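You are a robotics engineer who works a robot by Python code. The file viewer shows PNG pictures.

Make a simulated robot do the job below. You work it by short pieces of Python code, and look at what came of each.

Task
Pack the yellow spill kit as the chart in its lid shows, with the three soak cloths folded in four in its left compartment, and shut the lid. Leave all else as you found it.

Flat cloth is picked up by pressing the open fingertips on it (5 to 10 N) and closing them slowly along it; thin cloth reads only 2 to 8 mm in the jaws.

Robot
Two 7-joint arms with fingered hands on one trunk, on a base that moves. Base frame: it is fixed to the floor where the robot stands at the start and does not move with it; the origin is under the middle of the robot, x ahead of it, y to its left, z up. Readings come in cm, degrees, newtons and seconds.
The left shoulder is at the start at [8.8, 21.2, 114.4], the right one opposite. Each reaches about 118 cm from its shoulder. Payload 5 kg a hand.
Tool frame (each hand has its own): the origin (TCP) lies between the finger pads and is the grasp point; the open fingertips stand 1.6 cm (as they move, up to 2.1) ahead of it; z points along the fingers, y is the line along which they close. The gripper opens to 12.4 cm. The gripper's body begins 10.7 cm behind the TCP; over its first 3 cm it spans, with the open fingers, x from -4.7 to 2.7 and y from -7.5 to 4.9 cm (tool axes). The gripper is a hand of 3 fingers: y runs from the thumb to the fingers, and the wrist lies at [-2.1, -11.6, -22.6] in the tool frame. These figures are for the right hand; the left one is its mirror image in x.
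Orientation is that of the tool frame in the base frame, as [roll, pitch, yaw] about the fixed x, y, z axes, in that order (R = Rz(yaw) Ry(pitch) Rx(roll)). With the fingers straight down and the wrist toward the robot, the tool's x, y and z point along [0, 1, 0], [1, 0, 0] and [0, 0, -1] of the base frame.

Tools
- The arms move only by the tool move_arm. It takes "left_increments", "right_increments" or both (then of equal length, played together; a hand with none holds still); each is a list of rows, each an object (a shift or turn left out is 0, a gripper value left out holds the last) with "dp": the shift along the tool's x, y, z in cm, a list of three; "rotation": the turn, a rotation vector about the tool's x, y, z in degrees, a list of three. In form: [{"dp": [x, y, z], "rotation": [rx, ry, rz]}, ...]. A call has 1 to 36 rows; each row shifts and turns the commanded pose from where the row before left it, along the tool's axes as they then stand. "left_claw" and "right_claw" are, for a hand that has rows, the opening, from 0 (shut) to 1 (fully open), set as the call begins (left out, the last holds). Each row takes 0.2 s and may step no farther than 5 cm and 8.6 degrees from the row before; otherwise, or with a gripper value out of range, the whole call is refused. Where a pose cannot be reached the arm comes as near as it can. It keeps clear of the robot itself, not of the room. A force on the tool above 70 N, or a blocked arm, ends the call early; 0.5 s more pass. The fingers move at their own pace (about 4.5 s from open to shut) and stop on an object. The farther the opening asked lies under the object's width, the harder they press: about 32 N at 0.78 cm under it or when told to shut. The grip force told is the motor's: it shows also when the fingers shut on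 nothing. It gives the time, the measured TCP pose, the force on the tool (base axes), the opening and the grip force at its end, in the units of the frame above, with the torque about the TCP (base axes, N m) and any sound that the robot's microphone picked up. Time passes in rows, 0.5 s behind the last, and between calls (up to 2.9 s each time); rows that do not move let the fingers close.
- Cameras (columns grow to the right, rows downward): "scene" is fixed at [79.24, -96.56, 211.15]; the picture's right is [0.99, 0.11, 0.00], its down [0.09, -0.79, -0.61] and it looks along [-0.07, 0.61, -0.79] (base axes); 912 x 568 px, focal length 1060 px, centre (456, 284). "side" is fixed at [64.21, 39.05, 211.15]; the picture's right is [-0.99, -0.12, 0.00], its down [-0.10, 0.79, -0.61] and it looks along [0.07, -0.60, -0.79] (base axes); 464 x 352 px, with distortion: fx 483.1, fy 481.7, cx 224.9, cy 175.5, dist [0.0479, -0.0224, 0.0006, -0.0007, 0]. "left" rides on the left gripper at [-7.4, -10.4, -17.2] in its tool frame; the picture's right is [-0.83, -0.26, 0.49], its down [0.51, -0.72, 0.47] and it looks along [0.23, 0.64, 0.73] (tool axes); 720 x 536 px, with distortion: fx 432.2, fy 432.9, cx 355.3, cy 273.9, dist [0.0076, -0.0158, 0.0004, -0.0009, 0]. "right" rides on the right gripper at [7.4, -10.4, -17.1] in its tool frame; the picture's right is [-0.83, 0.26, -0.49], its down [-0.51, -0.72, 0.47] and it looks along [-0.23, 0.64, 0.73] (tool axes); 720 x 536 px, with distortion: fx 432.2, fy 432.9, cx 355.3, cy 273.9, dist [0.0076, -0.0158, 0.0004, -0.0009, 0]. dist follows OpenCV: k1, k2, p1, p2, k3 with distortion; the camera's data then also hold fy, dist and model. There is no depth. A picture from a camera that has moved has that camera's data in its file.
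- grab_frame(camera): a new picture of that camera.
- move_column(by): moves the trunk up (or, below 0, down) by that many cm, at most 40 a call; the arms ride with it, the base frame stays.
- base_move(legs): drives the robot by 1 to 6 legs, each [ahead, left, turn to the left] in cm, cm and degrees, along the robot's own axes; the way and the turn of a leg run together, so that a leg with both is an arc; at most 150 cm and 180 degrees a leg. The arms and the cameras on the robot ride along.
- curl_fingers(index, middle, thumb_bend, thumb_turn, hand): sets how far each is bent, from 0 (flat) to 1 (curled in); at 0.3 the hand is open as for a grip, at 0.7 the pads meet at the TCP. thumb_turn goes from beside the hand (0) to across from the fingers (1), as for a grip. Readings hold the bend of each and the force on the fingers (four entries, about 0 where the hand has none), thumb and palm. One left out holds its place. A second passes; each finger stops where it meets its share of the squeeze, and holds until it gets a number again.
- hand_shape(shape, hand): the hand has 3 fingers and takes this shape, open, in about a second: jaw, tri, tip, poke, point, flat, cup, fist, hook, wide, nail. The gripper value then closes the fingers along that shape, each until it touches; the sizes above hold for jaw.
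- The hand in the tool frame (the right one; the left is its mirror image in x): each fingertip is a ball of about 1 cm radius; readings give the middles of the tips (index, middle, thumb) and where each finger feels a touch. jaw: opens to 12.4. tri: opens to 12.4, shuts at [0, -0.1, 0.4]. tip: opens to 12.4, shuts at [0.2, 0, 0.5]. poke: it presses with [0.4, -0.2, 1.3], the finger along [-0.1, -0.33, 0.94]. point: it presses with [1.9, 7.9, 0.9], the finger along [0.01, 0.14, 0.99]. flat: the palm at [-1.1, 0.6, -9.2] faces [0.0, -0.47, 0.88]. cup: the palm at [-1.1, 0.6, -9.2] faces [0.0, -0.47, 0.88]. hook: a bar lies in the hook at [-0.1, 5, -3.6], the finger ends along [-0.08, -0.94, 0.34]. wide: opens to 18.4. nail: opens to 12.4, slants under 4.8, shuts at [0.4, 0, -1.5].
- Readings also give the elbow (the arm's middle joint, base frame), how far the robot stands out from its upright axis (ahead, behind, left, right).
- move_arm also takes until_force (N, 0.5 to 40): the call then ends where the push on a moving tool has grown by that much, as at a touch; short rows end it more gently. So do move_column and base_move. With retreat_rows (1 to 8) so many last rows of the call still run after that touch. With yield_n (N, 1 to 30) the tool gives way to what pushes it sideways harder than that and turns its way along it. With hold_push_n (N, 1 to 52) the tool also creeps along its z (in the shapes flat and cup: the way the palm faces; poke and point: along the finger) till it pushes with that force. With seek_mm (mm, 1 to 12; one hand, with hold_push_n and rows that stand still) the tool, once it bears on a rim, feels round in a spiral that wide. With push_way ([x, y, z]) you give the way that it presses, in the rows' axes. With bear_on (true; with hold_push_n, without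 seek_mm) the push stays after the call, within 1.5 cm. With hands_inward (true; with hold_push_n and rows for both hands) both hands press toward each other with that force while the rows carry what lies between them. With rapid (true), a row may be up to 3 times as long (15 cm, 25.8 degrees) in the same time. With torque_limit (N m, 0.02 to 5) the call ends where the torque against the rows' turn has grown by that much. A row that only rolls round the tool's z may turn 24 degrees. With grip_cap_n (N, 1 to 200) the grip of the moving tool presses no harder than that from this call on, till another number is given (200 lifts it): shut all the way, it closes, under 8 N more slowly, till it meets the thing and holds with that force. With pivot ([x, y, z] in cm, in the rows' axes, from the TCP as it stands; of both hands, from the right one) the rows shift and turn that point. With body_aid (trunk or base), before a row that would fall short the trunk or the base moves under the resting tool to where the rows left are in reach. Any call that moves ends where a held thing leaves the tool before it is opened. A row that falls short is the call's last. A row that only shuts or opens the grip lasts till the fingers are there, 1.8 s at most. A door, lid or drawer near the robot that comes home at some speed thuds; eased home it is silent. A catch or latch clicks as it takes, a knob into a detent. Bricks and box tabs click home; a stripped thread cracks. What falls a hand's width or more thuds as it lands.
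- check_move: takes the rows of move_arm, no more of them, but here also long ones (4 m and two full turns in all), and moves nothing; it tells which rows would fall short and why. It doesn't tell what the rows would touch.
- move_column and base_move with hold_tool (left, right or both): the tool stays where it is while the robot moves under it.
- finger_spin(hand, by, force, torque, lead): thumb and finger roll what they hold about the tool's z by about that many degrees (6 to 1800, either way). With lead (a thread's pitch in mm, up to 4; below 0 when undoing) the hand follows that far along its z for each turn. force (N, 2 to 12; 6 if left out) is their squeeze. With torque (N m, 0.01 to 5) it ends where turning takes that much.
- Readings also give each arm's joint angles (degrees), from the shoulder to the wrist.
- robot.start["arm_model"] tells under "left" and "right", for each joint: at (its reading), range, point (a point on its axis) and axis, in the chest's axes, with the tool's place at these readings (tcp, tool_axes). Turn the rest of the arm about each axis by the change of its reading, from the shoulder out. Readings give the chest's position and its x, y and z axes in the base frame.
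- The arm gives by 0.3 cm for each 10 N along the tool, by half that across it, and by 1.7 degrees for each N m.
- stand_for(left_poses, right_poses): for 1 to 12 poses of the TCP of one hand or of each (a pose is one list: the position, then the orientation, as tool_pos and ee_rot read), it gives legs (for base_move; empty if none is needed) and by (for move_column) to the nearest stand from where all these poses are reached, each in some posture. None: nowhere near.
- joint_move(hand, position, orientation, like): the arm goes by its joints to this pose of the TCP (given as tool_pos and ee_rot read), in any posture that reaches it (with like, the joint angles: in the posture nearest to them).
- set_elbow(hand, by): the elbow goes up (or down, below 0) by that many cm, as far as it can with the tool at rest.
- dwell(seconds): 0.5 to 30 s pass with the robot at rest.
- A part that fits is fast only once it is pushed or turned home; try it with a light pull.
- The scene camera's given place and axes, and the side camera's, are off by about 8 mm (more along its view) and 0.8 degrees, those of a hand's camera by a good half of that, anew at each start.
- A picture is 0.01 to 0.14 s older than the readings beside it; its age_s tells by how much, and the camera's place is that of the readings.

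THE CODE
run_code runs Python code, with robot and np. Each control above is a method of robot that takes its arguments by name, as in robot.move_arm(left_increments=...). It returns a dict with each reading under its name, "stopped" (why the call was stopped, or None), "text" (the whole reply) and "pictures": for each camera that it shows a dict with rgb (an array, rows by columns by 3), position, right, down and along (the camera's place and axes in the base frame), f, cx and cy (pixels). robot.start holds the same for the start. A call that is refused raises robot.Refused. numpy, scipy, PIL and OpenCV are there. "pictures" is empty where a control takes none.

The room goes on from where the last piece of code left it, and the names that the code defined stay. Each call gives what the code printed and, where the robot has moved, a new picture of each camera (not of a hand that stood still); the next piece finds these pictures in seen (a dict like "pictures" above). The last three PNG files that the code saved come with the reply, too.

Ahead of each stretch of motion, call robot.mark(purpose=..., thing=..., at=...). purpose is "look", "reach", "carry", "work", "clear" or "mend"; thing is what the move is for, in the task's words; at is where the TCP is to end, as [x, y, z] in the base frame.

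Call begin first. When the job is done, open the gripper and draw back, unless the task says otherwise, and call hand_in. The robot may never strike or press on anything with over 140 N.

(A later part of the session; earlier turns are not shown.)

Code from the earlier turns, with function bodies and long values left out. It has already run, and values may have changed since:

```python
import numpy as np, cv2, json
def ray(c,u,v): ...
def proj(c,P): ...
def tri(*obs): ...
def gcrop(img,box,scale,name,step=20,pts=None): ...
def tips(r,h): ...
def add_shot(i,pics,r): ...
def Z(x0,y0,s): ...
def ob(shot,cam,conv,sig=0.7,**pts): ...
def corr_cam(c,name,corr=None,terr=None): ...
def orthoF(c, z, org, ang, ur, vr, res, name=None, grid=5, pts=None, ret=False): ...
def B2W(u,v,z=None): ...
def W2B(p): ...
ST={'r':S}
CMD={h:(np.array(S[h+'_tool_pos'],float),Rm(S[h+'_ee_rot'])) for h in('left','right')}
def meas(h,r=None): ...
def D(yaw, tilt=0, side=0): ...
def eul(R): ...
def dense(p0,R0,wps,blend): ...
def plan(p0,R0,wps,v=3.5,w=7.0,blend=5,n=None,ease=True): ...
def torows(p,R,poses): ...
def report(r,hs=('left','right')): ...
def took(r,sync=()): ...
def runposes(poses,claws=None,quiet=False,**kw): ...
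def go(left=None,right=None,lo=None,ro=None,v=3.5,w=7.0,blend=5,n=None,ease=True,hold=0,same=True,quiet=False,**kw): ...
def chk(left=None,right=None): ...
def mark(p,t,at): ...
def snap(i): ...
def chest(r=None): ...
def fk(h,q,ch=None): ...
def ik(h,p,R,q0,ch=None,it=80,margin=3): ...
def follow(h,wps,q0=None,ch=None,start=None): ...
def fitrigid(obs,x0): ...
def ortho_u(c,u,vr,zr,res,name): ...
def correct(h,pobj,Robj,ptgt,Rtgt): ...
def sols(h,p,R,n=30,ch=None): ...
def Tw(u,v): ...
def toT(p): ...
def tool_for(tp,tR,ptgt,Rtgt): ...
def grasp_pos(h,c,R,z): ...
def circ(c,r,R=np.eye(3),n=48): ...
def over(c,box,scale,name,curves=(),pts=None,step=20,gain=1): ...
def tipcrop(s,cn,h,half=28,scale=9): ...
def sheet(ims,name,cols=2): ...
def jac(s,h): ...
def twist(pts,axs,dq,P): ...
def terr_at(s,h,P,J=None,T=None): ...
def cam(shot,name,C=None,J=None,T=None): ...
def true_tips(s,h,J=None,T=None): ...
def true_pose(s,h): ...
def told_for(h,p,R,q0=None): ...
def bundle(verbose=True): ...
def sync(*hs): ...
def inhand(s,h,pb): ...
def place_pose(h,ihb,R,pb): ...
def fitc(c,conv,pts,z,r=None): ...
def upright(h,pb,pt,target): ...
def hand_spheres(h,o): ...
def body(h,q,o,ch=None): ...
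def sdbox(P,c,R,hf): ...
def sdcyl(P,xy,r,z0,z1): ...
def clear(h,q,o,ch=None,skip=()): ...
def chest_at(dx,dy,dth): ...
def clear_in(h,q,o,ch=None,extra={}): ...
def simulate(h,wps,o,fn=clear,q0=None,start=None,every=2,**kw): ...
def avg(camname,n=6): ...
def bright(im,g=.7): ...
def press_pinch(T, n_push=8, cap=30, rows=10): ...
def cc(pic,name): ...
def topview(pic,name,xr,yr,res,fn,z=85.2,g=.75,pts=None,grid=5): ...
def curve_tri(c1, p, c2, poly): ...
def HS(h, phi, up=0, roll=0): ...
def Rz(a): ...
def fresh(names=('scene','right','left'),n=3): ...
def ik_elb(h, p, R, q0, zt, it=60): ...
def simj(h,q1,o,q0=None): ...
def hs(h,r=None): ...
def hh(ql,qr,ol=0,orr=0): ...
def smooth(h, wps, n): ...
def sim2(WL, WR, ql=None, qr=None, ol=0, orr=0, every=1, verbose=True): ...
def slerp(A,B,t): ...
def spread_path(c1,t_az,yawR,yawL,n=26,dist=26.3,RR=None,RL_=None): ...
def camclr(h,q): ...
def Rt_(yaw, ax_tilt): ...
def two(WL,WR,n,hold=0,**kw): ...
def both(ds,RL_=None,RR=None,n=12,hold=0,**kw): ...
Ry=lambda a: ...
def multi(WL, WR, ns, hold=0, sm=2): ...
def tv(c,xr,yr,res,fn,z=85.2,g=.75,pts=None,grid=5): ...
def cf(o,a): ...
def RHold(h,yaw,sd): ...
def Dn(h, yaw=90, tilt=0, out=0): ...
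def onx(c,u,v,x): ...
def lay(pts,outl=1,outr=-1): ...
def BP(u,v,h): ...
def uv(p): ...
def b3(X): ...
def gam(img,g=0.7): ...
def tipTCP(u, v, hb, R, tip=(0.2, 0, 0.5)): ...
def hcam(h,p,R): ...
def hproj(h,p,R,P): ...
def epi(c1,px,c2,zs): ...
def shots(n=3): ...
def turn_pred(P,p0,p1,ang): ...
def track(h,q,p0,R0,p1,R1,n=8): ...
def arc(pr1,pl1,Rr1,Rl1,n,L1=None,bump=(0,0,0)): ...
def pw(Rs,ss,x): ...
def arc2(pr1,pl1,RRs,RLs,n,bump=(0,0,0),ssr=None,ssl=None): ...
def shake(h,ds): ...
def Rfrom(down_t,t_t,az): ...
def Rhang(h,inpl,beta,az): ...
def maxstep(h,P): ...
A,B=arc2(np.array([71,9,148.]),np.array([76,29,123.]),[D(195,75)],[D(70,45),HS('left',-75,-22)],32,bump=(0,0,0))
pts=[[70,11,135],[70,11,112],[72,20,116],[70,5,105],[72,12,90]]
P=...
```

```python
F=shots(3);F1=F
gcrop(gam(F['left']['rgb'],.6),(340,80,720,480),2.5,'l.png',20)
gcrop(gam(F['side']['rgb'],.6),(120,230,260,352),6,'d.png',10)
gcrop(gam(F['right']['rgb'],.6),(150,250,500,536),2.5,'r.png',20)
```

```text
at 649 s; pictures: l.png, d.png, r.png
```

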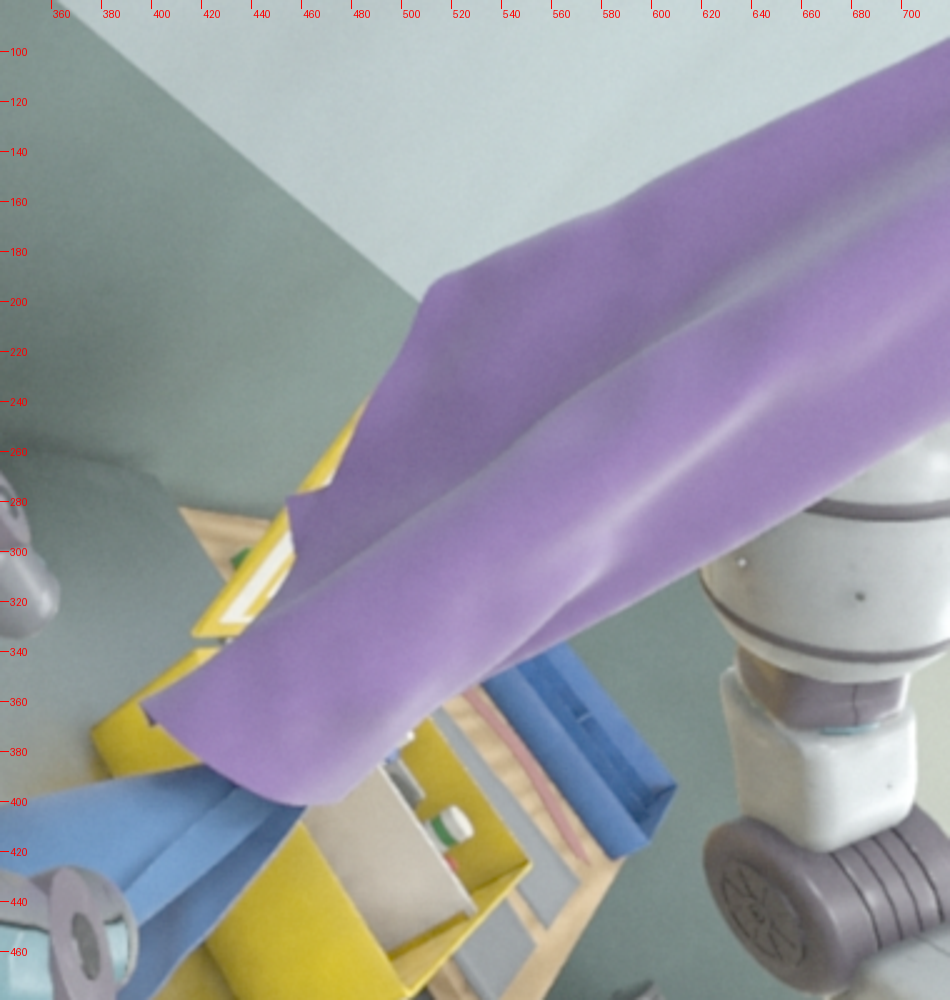

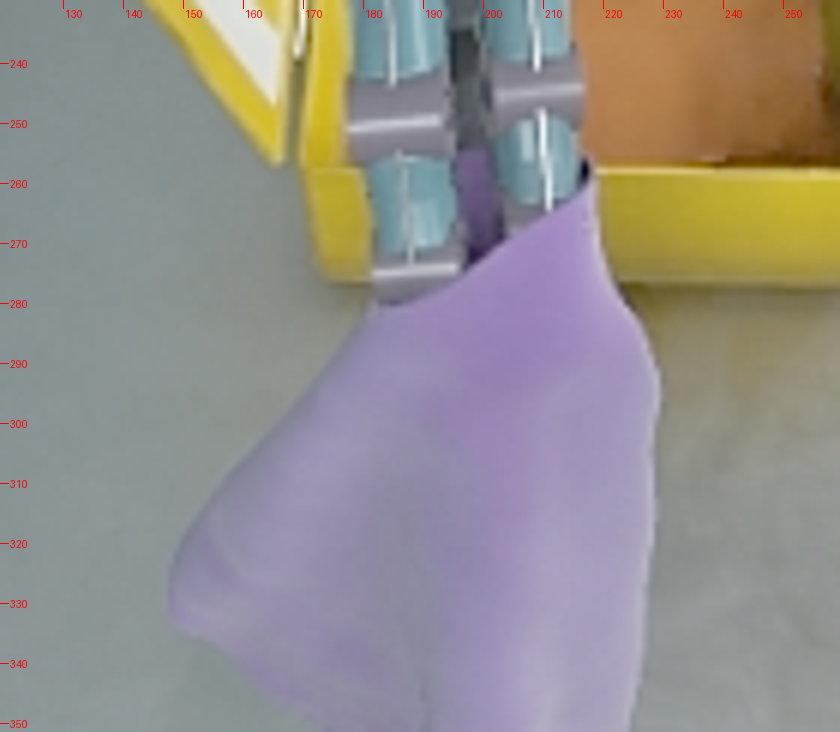

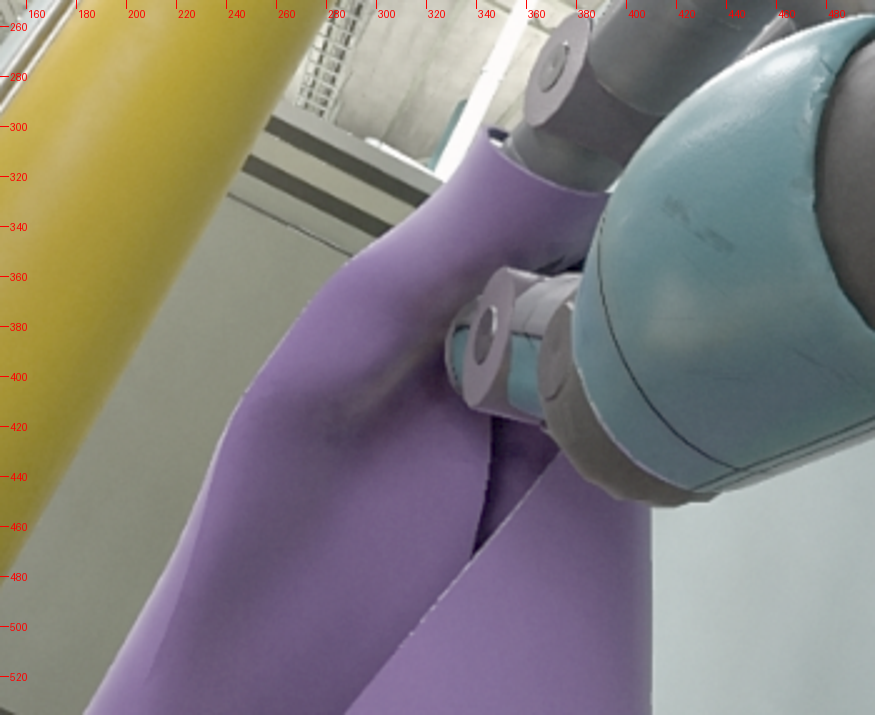

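```python
Lc=F['left'];H=CMD['right'][0]
print(Lc['position'])
def along(c,u,v,ys,ax=1):
    o,d=ray(c,u,v)
    for y in ys:
        p=o+d*(y-o[ax])/d[ax];print('   ',p.round(1),'dist',round(np.linalg.norm(p-H),1))
for px in((397,362),(455,278),(515,190),(470,400),(440,395)):
    print(px);along(Lc,*px,[4,8,12,16,20])
print(tri((Lc,515,190),(F['side'],148,330)))
gcrop(gam(F['scene']['rgb'],.6),(400,0,600,260),4,'s.png',20)
```

```text
[ 61.37  50.37 127.54]
(397, 362)
    [ 77.    4.  103.1] dist 45.5
    [ 75.6   8.  105.2] dist 43.0
    [ 74.3  12.  107.3] dist 40.9
    [ 72.9  16.  109.4] dist 39.2
    [ 71.6  20.  111.6] dist 38.1
(455, 278)
    [ 81.    4.  115.1] dist 34.8
    [ 79.3   8.  116.1] dist 32.9
    [ 77.6  12.  117.2] dist 31.6
    [ 75.9  16.  118.3] dist 30.9
    [ 74.2  20.  119.4] dist 30.8
(515, 190)
    [ 84.7   4.  126.2] dist 26.2
    [ 82.7   8.  126.3] dist 24.7
    [ 80.7  12.  126.4] dist 23.8
    [ 78.7  16.  126.6] dist 23.8
    [ 76.7  20.  126.7] dist 24.7
(470, 400)
    [ 68.7   4.  108.9] dist 39.5
    [ 68.1   8.  110.5] dist 37.6
    [ 67.4  12.  112.1] dist 36.2
    [ 66.8  16.  113.7] dist 35.2
    [ 66.2  20.  115.3] dist 34.8
(440, 395)
    [ 70.9   4.  106.1] dist 42.2
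    [ 70.1   8.  107.9] dist 40.1
    [ 69.2  12.  109.8] dist 38.4
    [ 68.4  16.  111.6] dist 37.1
    [ 67.6  20.  113.5] dist 36.4
(array([ 81.35,  10.52, 126.4 ]), [0.09, 0.09])
at 649 s; pictures: s.png
```

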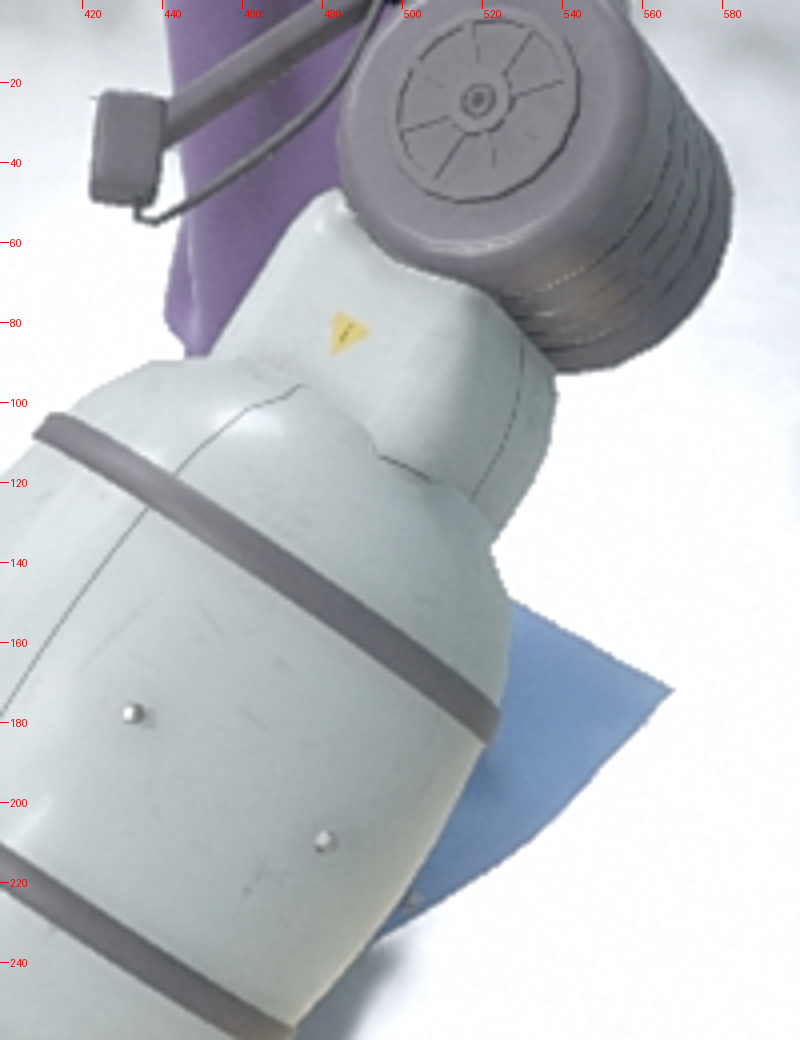

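```python
for pos in([72,10,148.],[76,8,146.]):
 for inpl,beta,az in((90,0,80),(75,0,70),(75,0,50),(60,0,50),(60,0,30),(75,20,70),(75,20,50),(75,-15,70),(60,-15,60)):
    Rh=Rhang('right',inpl,beta,az);q=np.array(ST['r']['right_joint angles'],float);m=99
    for p_,R_ in plan(*CMD['right'],[(np.array(pos),Rh)],3,6,4): q,e,pts=ik('right',p_,R_,q,it=25);m=min(m,camclr('right',q))
    print(pos,inpl,beta,az,q.round(0),round(e,1),pts[3].round(0),pts[5].round(0),camclr('right',q),m)
```

```text
[72, 10, 148.0] 90 0 80 [101.  18. -36.  85. -41.  75.  49.] 0.0 [ 57. -36. 119.] [ 79. -14. 150.] 3.9 2.2
[72, 10, 148.0] 75 0 70 [110.  23. -45.  88. -47.  71.  64.] 0.0 [ 56. -40. 126.] [ 76. -14. 156.] 3.0 1.9
[72, 10, 148.0] 75 0 50 [116.  33. -55. 101. -60.  49.  82.] 0.0 [ 53. -47. 130.] [ 67. -14. 156.] 4.1 2.9
[72, 10, 148.0] 60 0 50 [123.  29. -59.  94. -56.  62.  89.] 0.0 [ 53. -44. 135.] [ 69. -12. 161.] 2.5 2.1
[72, 10, 148.0] 60 0 30 [136.  35. -74. 103. -71.  46. 116.] 0.0 [ 49. -48. 143.] [ 62.  -9. 161.] 4.0 3.3
[72, 10, 148.0] 75 20 70 [105.  23. -43.  88. -39.  64.  73.] 0.0 [ 56. -40. 122.] [ 78. -15. 151.] 2.9 2.4
[72, 10, 148.0] 75 20 50 [110.  33. -52. 102. -52.  39.  88.] 0.0 [ 52. -47. 126.] [ 69. -15. 151.] 4.9 3.5
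[72, 10, 148.0] 75 -15 70 [113.  24. -46.  89. -53.  74.  57.] 0.0 [ 56. -40. 128.] [ 73. -13. 159.] 3.3 1.6
[72, 10, 148.0] 60 -15 60 [124.  26. -57.  90. -58.  74.  76.] 0.0 [ 54. -41. 136.] [ 70. -10. 164.] 2.0 1.1
[76, 8, 146.0] 90 0 80 [101.  18. -35.  78. -41.  80.  45.] 0.0 [ 57. -36. 119.] [ 83. -16. 148.] 4.0 2.0
[76, 8, 146.0] 75 0 70 [109.  23. -44.  82. -46.  75.  59.] 0.0 [ 56. -40. 125.] [ 80. -16. 154.] 3.0 1.7
[76, 8, 146.0] 75 0 50 [113.  32. -53.  97. -58.  53.  76.] 0.0 [ 53. -46. 128.] [ 71. -16. 154.] 4.0 2.7
[76, 8, 146.0] 60 0 50 [121.  29. -58.  89. -56.  64.  84.] 0.0 [ 54. -44. 133.] [ 73. -14. 159.] 2.4 1.9
[76, 8, 146.0] 60 0 30 [131.  35. -72. 100. -71.  48. 110.] 0.0 [ 50. -48. 140.] [ 66. -11. 159.] 3.8 3.1
[76, 8, 146.0] 75 20 70 [104.  23. -42.  82. -39.  69.  69.] 0.0 [ 56. -39. 122.] [ 82. -17. 149.] 2.7 2.1
[76, 8, 146.0] 75 20 50 [107.  33. -50.  98. -50.  44.  82.] 0.0 [ 53. -47. 124.] [ 73. -17. 149.] 4.6 3.3
[76, 8, 146.0] 75 -15 70 [112.  24. -46.  84. -53.  78.  52.] 0.0 [ 56. -40. 127.] [ 77. -15. 157.] 3.5 1.4
[76, 8, 146.0] 60 -15 60 [122.  26. -56.  86. -58.  76.  71.] 0.0 [ 55. -42. 135.] [ 74. -12. 162.] 2.1 0.8
at 649 s; pictures: none, as the robot has not moved
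```

```python
Rh=Rhang('right',72,0,50)
mark('work','purple soak cloth',[71,9,150])
r=go(right=[(np.array([71,9,150.]),Rh)],w=5.5,hold=6)
F=shots(2)
gcrop(gam(F['left']['rgb'],.6),(300,60,720,500),2.2,'l.png',20)
```

```text
right pos [ 71.13   8.99 149.93] rot [ 179.7   72.  -130.3] F [-3.4 -0.5 -1.2] T [ 0.13 -0.21 -0.54] open 0.0 grip 30.8 elb [ 52. -47. 132.] q [119.  33. -55. 100. -58.  52.  84.]
  | right joints allow a turn about the tool's z of: [50.0, -220.0]
at 655 s; pictures: scene, right, side, l.png
```

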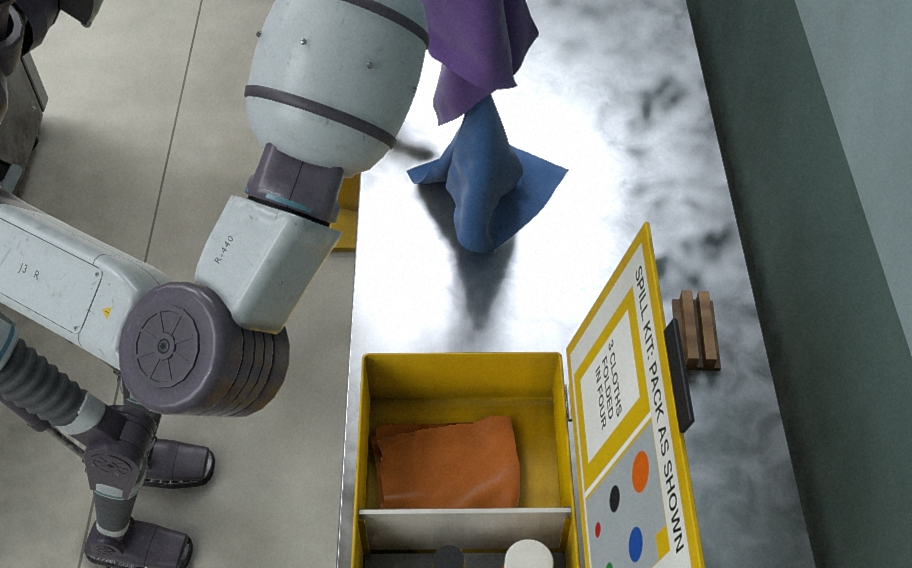

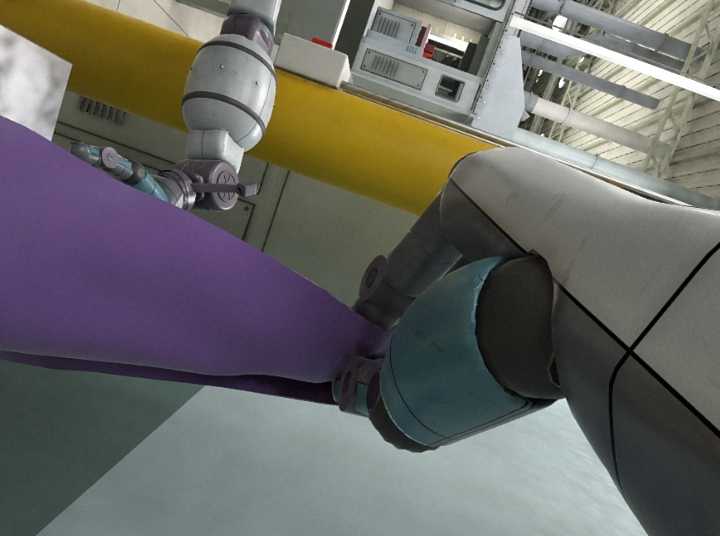

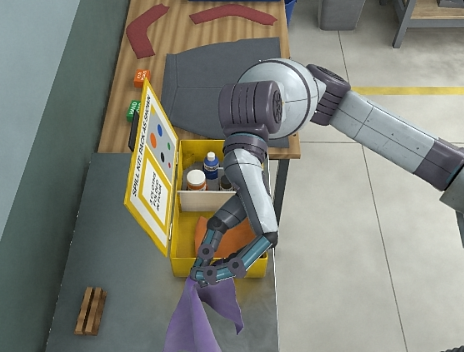

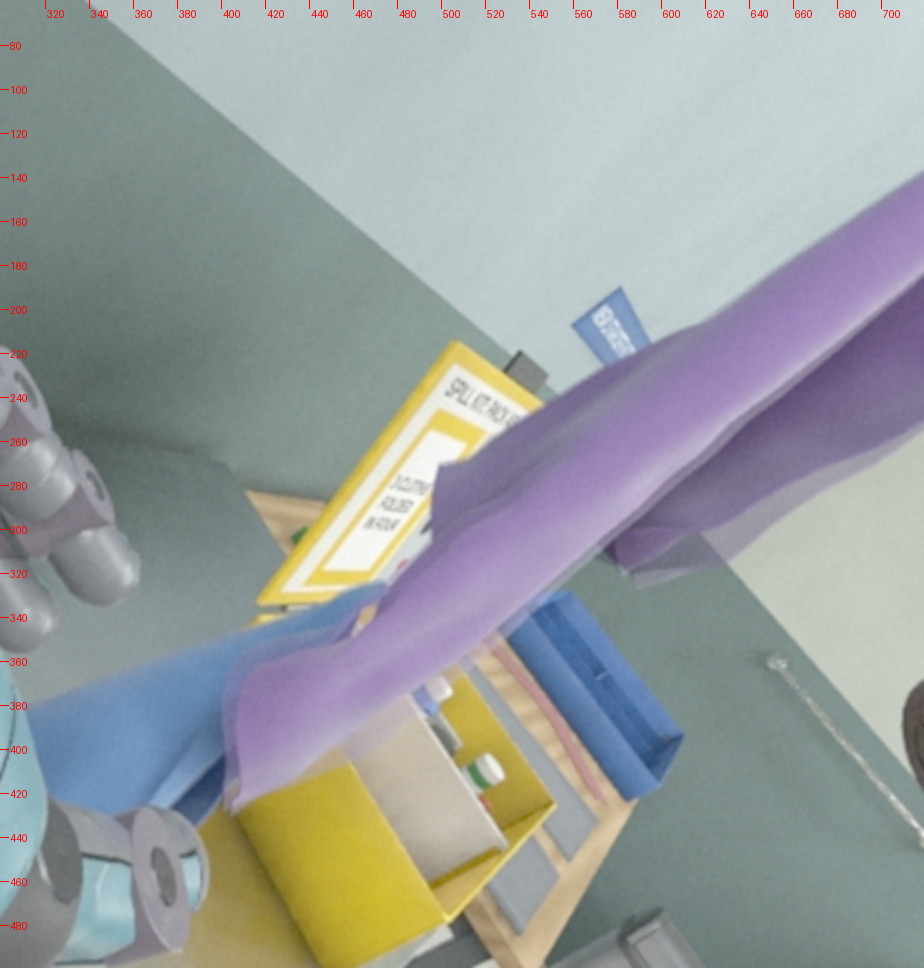

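```python
F=shots(2);F=shots(3);F2=F
gcrop(gam(F['left']['rgb'],.6),(340,140,720,480),2.5,'l.png',20)
gcrop(gam(F['scene']['rgb'],.6),(400,0,580,200),5,'s.png',10)
gcrop(gam(F['side']['rgb'],.6),(140,240,270,352),6,'d.png',10)
```

```text
at 660 s; pictures: l.png, s.png, d.png
```

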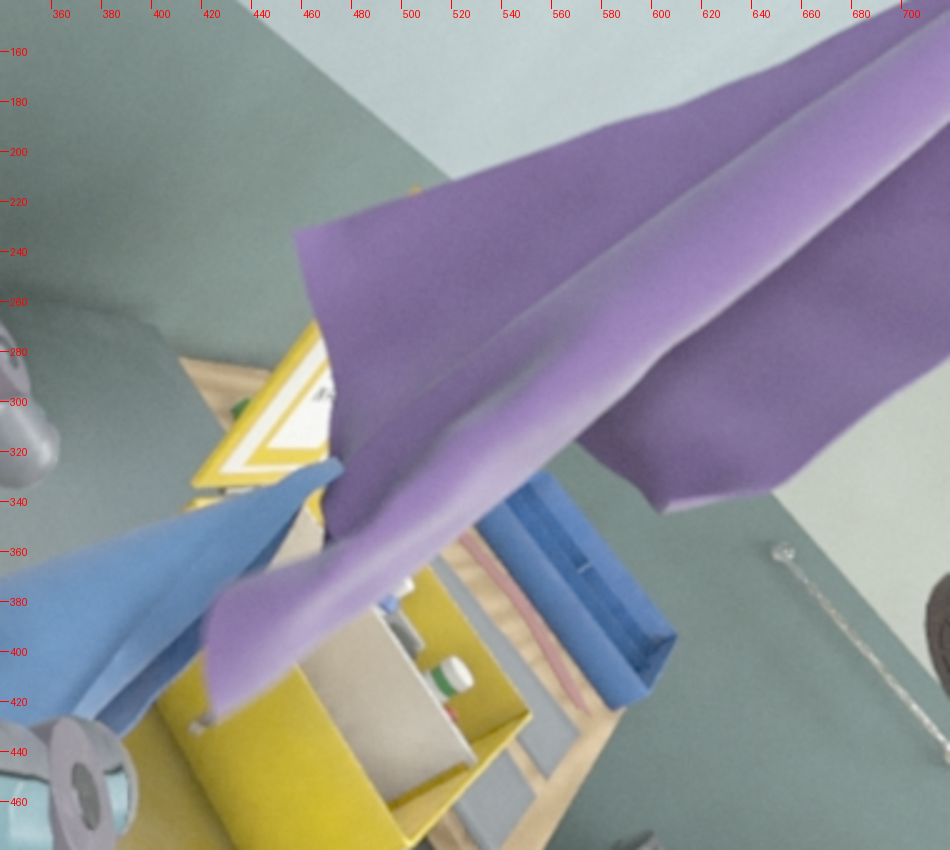

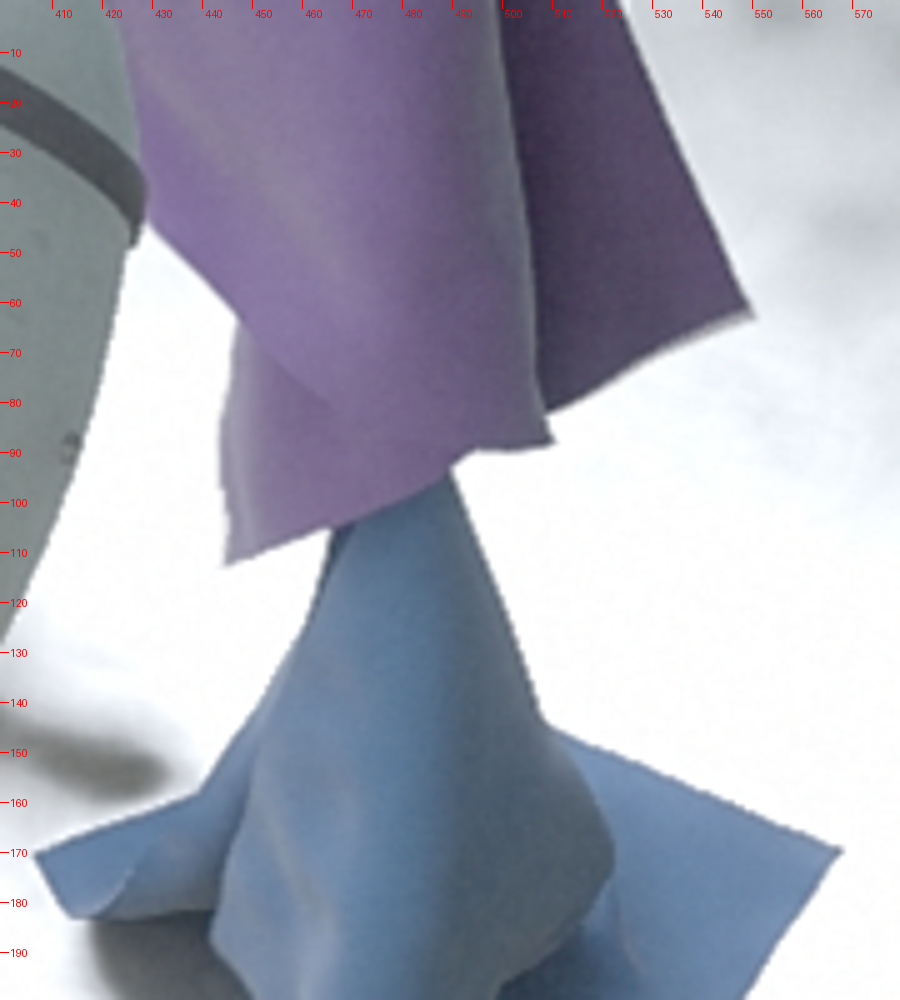

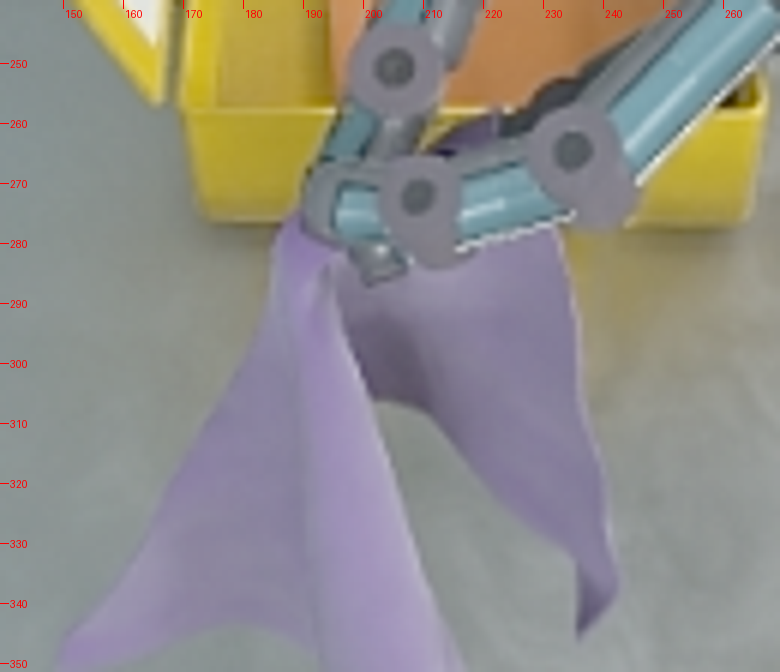

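```python
F=shots(2);F=shots(3);F2=F
gcrop(gam(F['left']['rgb'],.6),(340,140,720,480),2.5,'l.png',20)
gcrop(gam(F['scene']['rgb'],.6),(400,0,580,200),5,'s.png',10)
S,Lc=F['scene'],F['left']
print(tri((S,550.5,63),(Lc,458,233)),tri((S,550.5,63),(F['side'],148,351)))
print('K',tri((S,444.5,112.5),(Lc,424,429)))
print('edge',curve_tri(S,(510,82),Lc,[(458,233),(470,280),(473,320),(469,357)]),curve_tri(S,(525,2),Lc,[(458,233),(610,182),(705,140)]))
```

```text
(array([ 81.89,  10.32, 119.59]), [0.08, 0.08]) (array([ 81.94,  11.68, 118.39]), [0.09, 0.09])
K (array([ 67.49,  12.92, 107.08]), [0.18, 0.18])
edge (array([ 76.76,   8.98, 117.05]), 0.01) (array([ 77.99,  10.04, 129.09]), 0.01)
at 661 s; pictures: l.png, s.png
```

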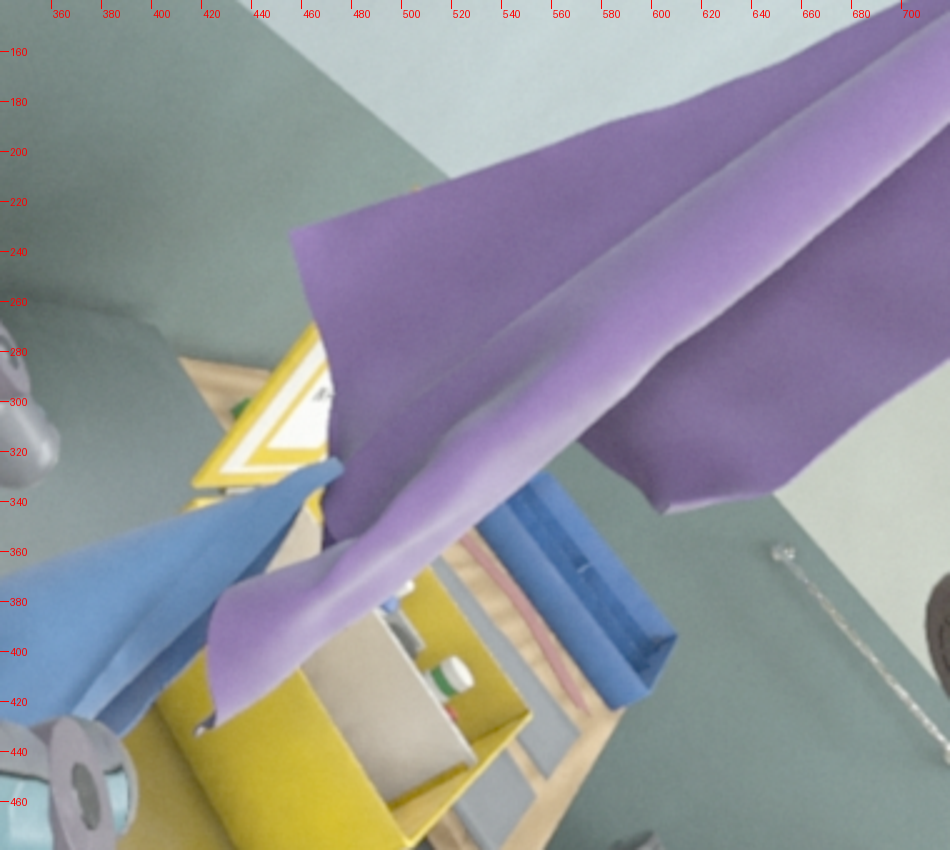

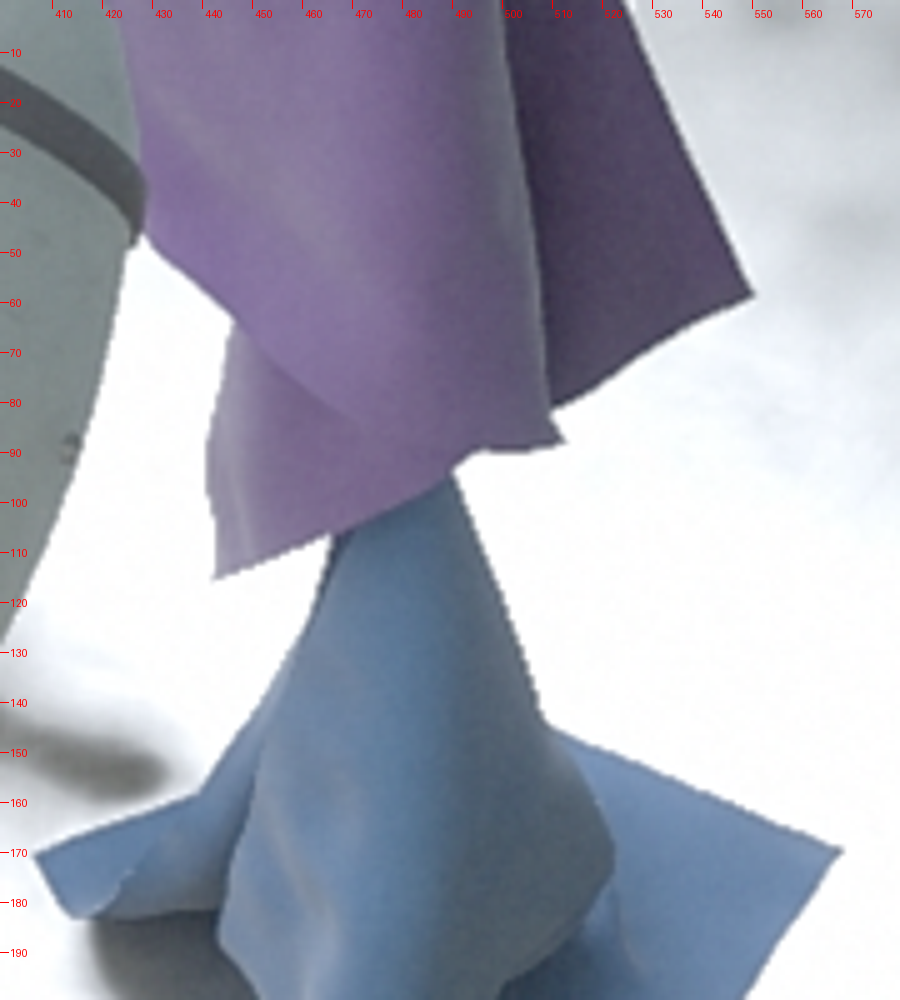

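```python
qL=np.array(ST['r']['left_joint angles'],float);qR=np.array(ST['r']['right_joint angles'],float)
def endq(h,wps,q=None,start=None):
    q=np.array(ST['r'][h+'_joint angles'] if q is None else q,float);m=99;em=0
    for p_,R_ in plan(*(start or CMD[h]),wps,3,6,4): q,e,pts=ik(h,p_,R_,q,it=25);m=min(m,camclr(h,q));em=max(em,e)
    return q,round(em,1),m,pts
for hp in([66,12,150.],[64,8,150.],[62,12,148.]):
  for az in(75,90):
    q,e,m,pts=endq('right',[(np.array(hp),Rhang('right',78,0,az))]);print('R',hp,az,q.round(0),e,m,pts[3].round(0),{k:v for k,v in clear('right',q,0).items() if v<8})
    fa=np.radians(az-35);g=np.array(hp)+[8*np.cos(fa),8*np.sin(fa),-29]
    for mis in(10,25):
        Rl=HS('left',az-215+mis,-22)
        ql,e,m,pts=endq('left',[(g-Rl[:,2]*9,Rl),(g,Rl)]);print('    L',g.round(0),az-215+mis,ql.round(0),e,m,pts[3].round(0),'hh',hh(ql,q,4.5,0))
```

```text
R [66, 12, 150.0] 75 [111.  24. -46.  93. -42.  67.  63.] 0.0 3.4 [ 56. -40. 127.] {}
    L [ 72.  17. 121.] -130 [ 77.  49. -32.  91. 128. -79.  18.] 0.0 6.1 [ 39.  54. 109.] hh 23.8
    L [ 72.  17. 121.] -115 [ 71.  57. -30. 101. 123. -62.  27.] 0.0 7.1 [ 33.  58. 110.] hh 22.6
R [66, 12, 150.0] 90 [111.  17. -44.  82. -34.  82.  54.] 0.0 2.8 [ 57. -35. 127.] {}
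    L [ 71.  19. 121.] -115 [ 69.  59. -28. 103. 125. -62.  26.] 0.0 7.1 [ 32.  59. 111.] hh 23.8
    L [ 71.  19. 121.] -100 [ 64.  68. -28. 113. 117. -45.  39.] 0.0 7.2 [ 26.  63. 114.] hh 22.6
R [64, 8, 150.0] 75 [110.  28. -44.  97. -40.  67.  64.] 0.0 3.2 [ 54. -44. 126.] {}
    L [ 70.  13. 121.] -130 [ 76.  49. -32.  97. 127. -74.  22.] 0.0 6.6 [ 39.  54. 109.] hh 23.8
    L [ 70.  13. 121.] -115 [ 71.  57. -32. 107. 121. -58.  31.] 0.0 7.1 [ 33.  58. 110.] hh 22.6
R [64, 8, 150.0] 90 [110.  22. -42.  87. -32.  82.  56.] 0.0 2.7 [ 56. -39. 126.] {}
    L [ 69.  15. 121.] -115 [ 69.  59. -30. 108. 122. -58.  31.] 0.0 7.1 [ 32.  59. 110.] hh 23.8
    L [ 69.  15. 121.] -100 [ 66.  67. -31. 118. 111. -41.  46.] 0.0 7.2 [ 27.  63. 114.] hh 22.6
R [62, 12, 148.0] 75 [109.  27. -46. 101. -42.  62.  65.] 0.0 3.5 [ 55. -42. 125.] {}
    L [ 68.  17. 119.] -130 [ 71.  53. -30.  98. 130. -76.  18.] 0.0 6.3 [ 35.  56. 109.] hh 23.8
    L [ 68.  17. 119.] -115 [ 65.  61. -27. 108. 125. -59.  26.] 0.0 7.1 [ 29.  60. 110.] hh 22.6
R [62, 12, 148.0] 90 [108.  20. -44.  91. -34.  78.  56.] 0.0 3.0 [ 57. -37. 125.] {}
    L [ 67.  19. 119.] -115 [ 62.  64. -25. 109. 127. -59.  25.] 0.0 7.1 [ 28.  61. 111.] hh 23.8
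    L [ 67.  19. 119.] -100 [ 56.  73. -25. 119. 120. -40.  37.] 0.0 7.2 [ 22.  64. 115.] hh 22.6
at 661 s; pictures: none, as the robot has not moved
```

```python
hp=np.array([66,2,150.]);az=88;fa=np.radians(az-35)
Aexp=hp+[11*np.cos(fa),11*np.sin(fa),-30.5];print(Aexp,proj(F['side'],Aexp),proj(F['scene'],Aexp))
Rl=HS('left',-112,-22);pre=Aexp-Rl[:,2]*12+[0,0,1]
print(pre,hproj('left',pre,Rl,[Aexp,hp-[0,0,36]]))
A,B=two([(pre,Rl)],[(hp,Rhang('right',78,0,az))],16,hold=8)
sim2(A,B,ol=4.8,every=8);print(maxstep('left',A),maxstep('right',B),endq('right',[B[-1]])[2])
mark('reach','purple soak cloth',Aexp)
r=runposes({'left':A,'right':B})
```

```text
[ 72.62  10.78 119.5 ] [[198.11 349.93]] [[480.09  56.24]]
[ 76.79  21.1  125.  ] [[425. 426.]
 [477. 493.]]
0 L [ 68.  34. 116.] [ 39.  73.  -8. 101. 143. -55.  11.] [ 18.  65. 114.] R [ 71.   9. 150.] [119.  33. -55. 100. -57.  53.  84.] [ 52. -47. 132.] hh 37.4
8 L [ 73.  26. 121.] [ 65.  63. -24.  98. 129. -62.  23.] [ 29.  61. 112.] R [ 68.   5. 150.] [111.  30. -44.  92. -39.  72.  63.] [ 54. -45. 127.] hh 32.3
16 L [ 77.  21. 125.] [ 78.  55. -30.  93. 123. -67.  28.] [ 36.  57. 112.] R [ 66.   2. 150.] [109.  26. -41.  86. -30.  86.  55.] [ 55. -42. 126.] hh 30.2
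23 L [ 77.  21. 125.] [ 78.  55. -30.  93. 123. -67.  28.] [ 36.  57. 112.] R [ 66.   2. 150.] [109.  26. -41.  86. -30.  86.  55.] [ 55. -42. 126.] hh 30.2
{'ikL': (-0.0, 0), 'ikR': (-0.0, 0)}
(np.float64(1.85), np.float64(1.25)) (np.float64(0.88), np.float64(3.94)) 2.5
left pos [ 76.68  21.13 124.93] rot [-179.7   68.4   68.1] F [ 0.6  1.3 -0.2] T [-0.09  0.03 -0.15] open 4.79 grip 0.0 elb [ 36.  57. 112.] q [ 77.  55. -30.  93. 123. -67.  28.]
right pos [ 66.14   1.99 149.93] rot [179.5  77.8 -92.6] F [-2.8 -0.7 -0.7] T [ 0.06 -0.12 -0.53] open 0.0 grip 30.2 elb [ 55. -42. 126.] q [109.  26. -41.  86. -30.  86.  56.]
  | left joints allow a turn about the tool's z of: [110.0, -130.0] | right joints allow a turn about the tool's z of: [310.0, -240.0]
at 666 s; pictures: scene, right, left, side
```

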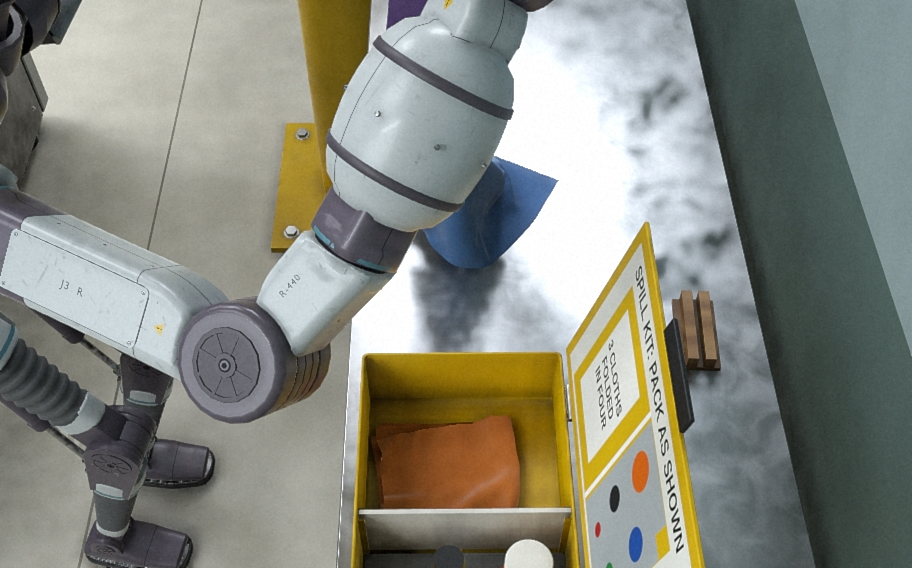

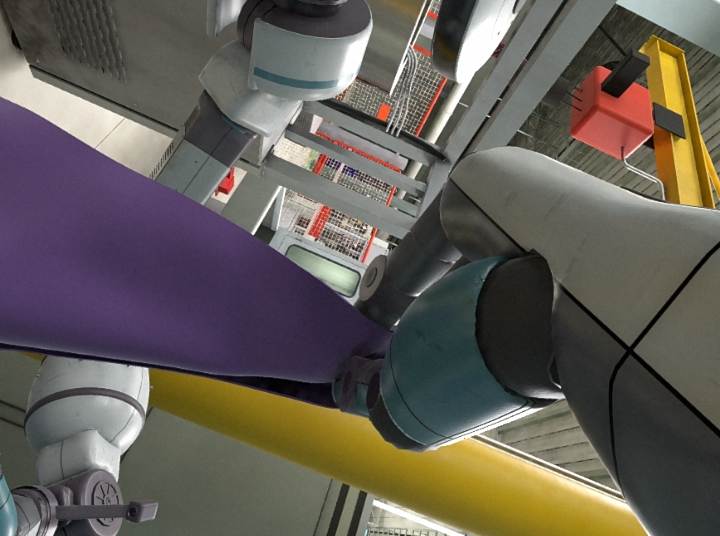

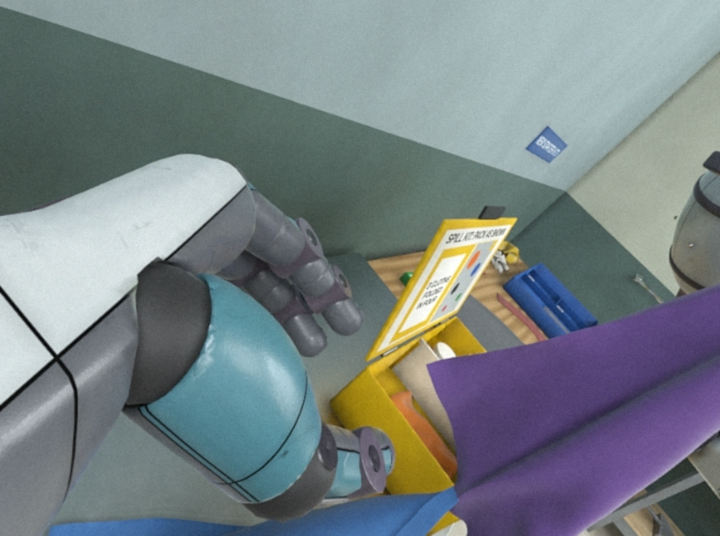

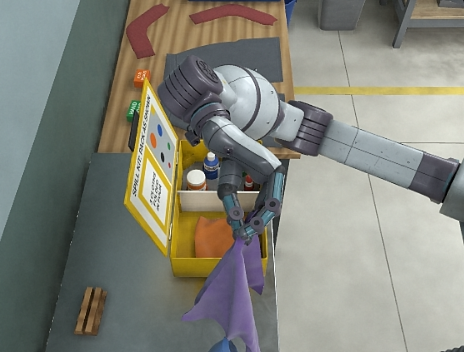

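```python
F=shots(2);F=shots(3);F3=F
gcrop(gam(F['left']['rgb'],.6),(380,280,720,536),3,'l.png',20)
gcrop(gam(F['side']['rgb'],.6),(170,230,280,352),7,'d.png',10)
```

```text
at 672 s; pictures: l.png, d.png
```

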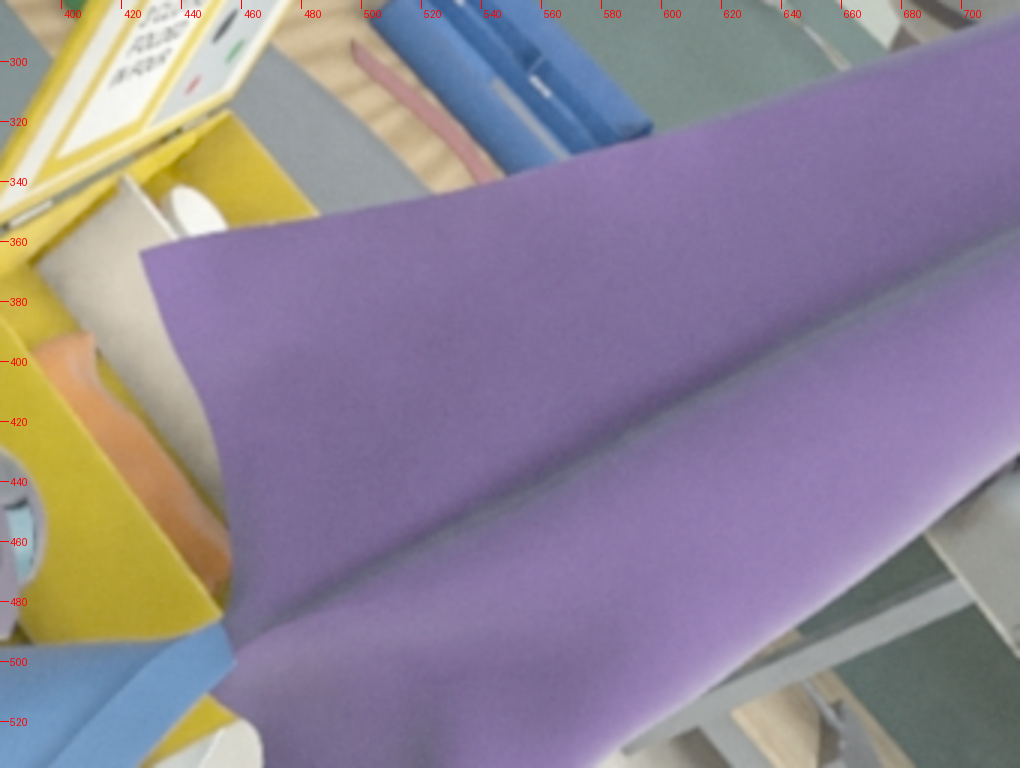

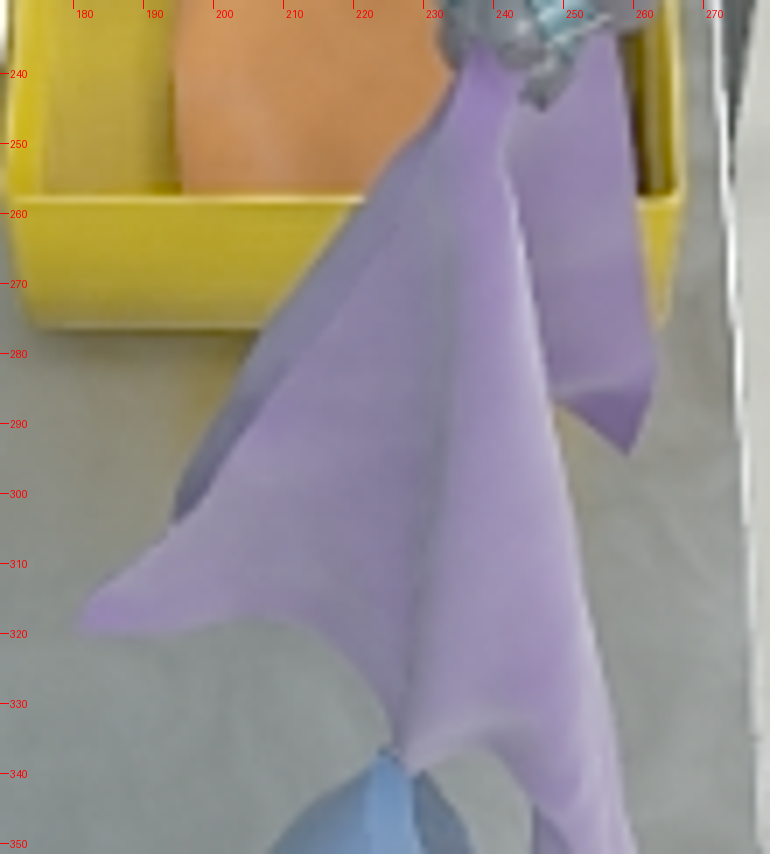

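```python
Lc,Sd=F['left'],F['side']
print('A',tri((Lc,426,363.5),(Sd,180.3,320)));print('J',tri((Lc,456,495),(Sd,226.5,339)))
le=[(180.3,320),(193,320),(205,318),(214,320),(221,326),(226,334)]
for p in((436,390),(446,410),(453,440),(457,470)): print(p,curve_tri(Lc,p,Sd,le))
ue=[(180.3,320),(183,315),(194,304),(205,288),(220,266),(233,245)]
for p in((460,356),(520,345),(600,324)): print(p,curve_tri(Lc,p,Sd,ue))
```

```text
A (array([ 76.75,   5.9 , 120.4 ]), [0.02, 0.02])
J (array([ 67.76,   7.24, 116.73]), [0.05, 0.05])
(436, 390) (array([ 74.71,   5.28, 119.37]), 0.0)
(446, 410) (array([ 73.07,   4.55, 118.62]), 0.01)
(453, 440) (array([ 70.87,   3.93, 117.14]), 0.01)
(457, 470) (array([ 68.93,   4.99, 116.53]), 0.01)
(460, 356) (array([ 75.64,   5.23, 122.9 ]), 0.02)
(520, 345) (array([ 73.67,   4.62, 127.01]), 0.01)
(600, 324) (array([ 71.76,   3.8 , 131.99]), 0.0)
at 672 s; pictures: none, as the robot has not moved
```

```python
Ac=np.array([76.75,5.9,120.4]);es=np.array([70.87,3.93,117.14])-Ac;es/=np.linalg.norm(es);el=np.array([73.67,4.62,127.01])-Ac;el/=np.linalg.norm(el)
g=Ac+2.9*es+2.9*el;print(g,es,el,es@el)
Rl=HS('left',-139,-25)
dirn=np.array([np.cos(np.radians(-152))*.92,np.sin(np.radians(-152))*.92,-.39])
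W=[(g-dirn*8.5+[0.5,1,0],HS('left',-134,-24)),(g-dirn*4,Rl),(g,Rl)]
ql,e,m,pts=endq('left',W);print(ql.round(0),e,m,pts[3].round(0),hh(ql,np.array(ST['r']['right_joint angles']),4.8,0))
print(robot.check_move(left_increments=torows(*CMD['left'],plan(*CMD['left'],W,2,5,3)))['text'][:300])
```

```text
[ 73.11   4.58 121.64] [-0.84 -0.28 -0.47] [-0.42 -0.17  0.89] -0.017670852824382993
[ 85.  37. -39.  88. 123. -80.  20.] 0.0 6.3 [ 47.  46. 110.] 21.5
every row is in reach
left fingertips at the last pose, as now bent (base frame): [[74.5, 1.5, 122.2], [75.3, 2.2, 120.0], [70.4, 7.1, 121.5]]
at 675 s; pictures: scene, side
```

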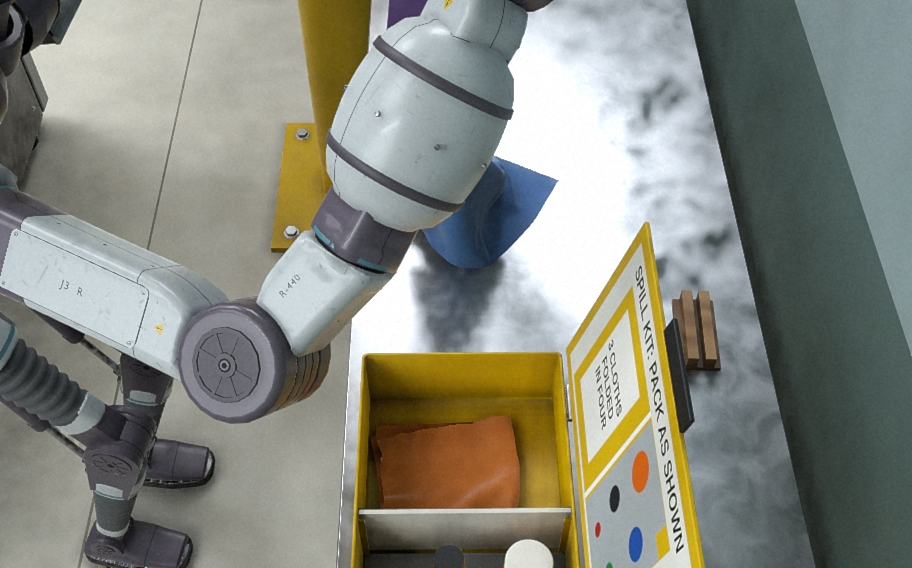

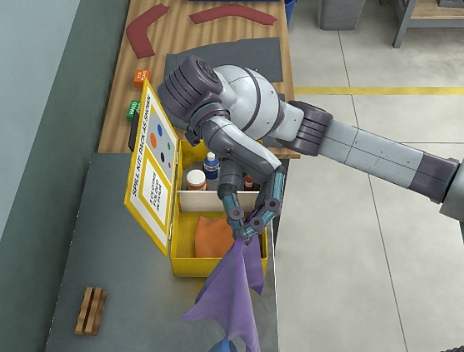

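```python
mark('reach','purple soak cloth',g)
r=go(left=W,v=2.0,w=5,blend=3,hold=2)
F=shots(2)
gcrop(gam(F['left']['rgb'],.6),(260,200,620,536),2.6,'l.png',20)
gcrop(gam(F['side']['rgb'],.6),(150,250,280,352),7,'d.png',10)
```

```text
left pos [ 72.91   4.61 121.63] rot [179.8  65.4  40.5] F [ 0.9  0.8 -0.1] T [-0.05  0.06 -0.13] open 4.79 grip 0.0 elb [ 47.  46. 109.] q [ 84.  37. -38.  88. 123. -80.  20.]
  | left joints allow a turn about the tool's z of: [90.0, -140.0]
at 680 s; pictures: scene, left, side, l.png, d.png
```

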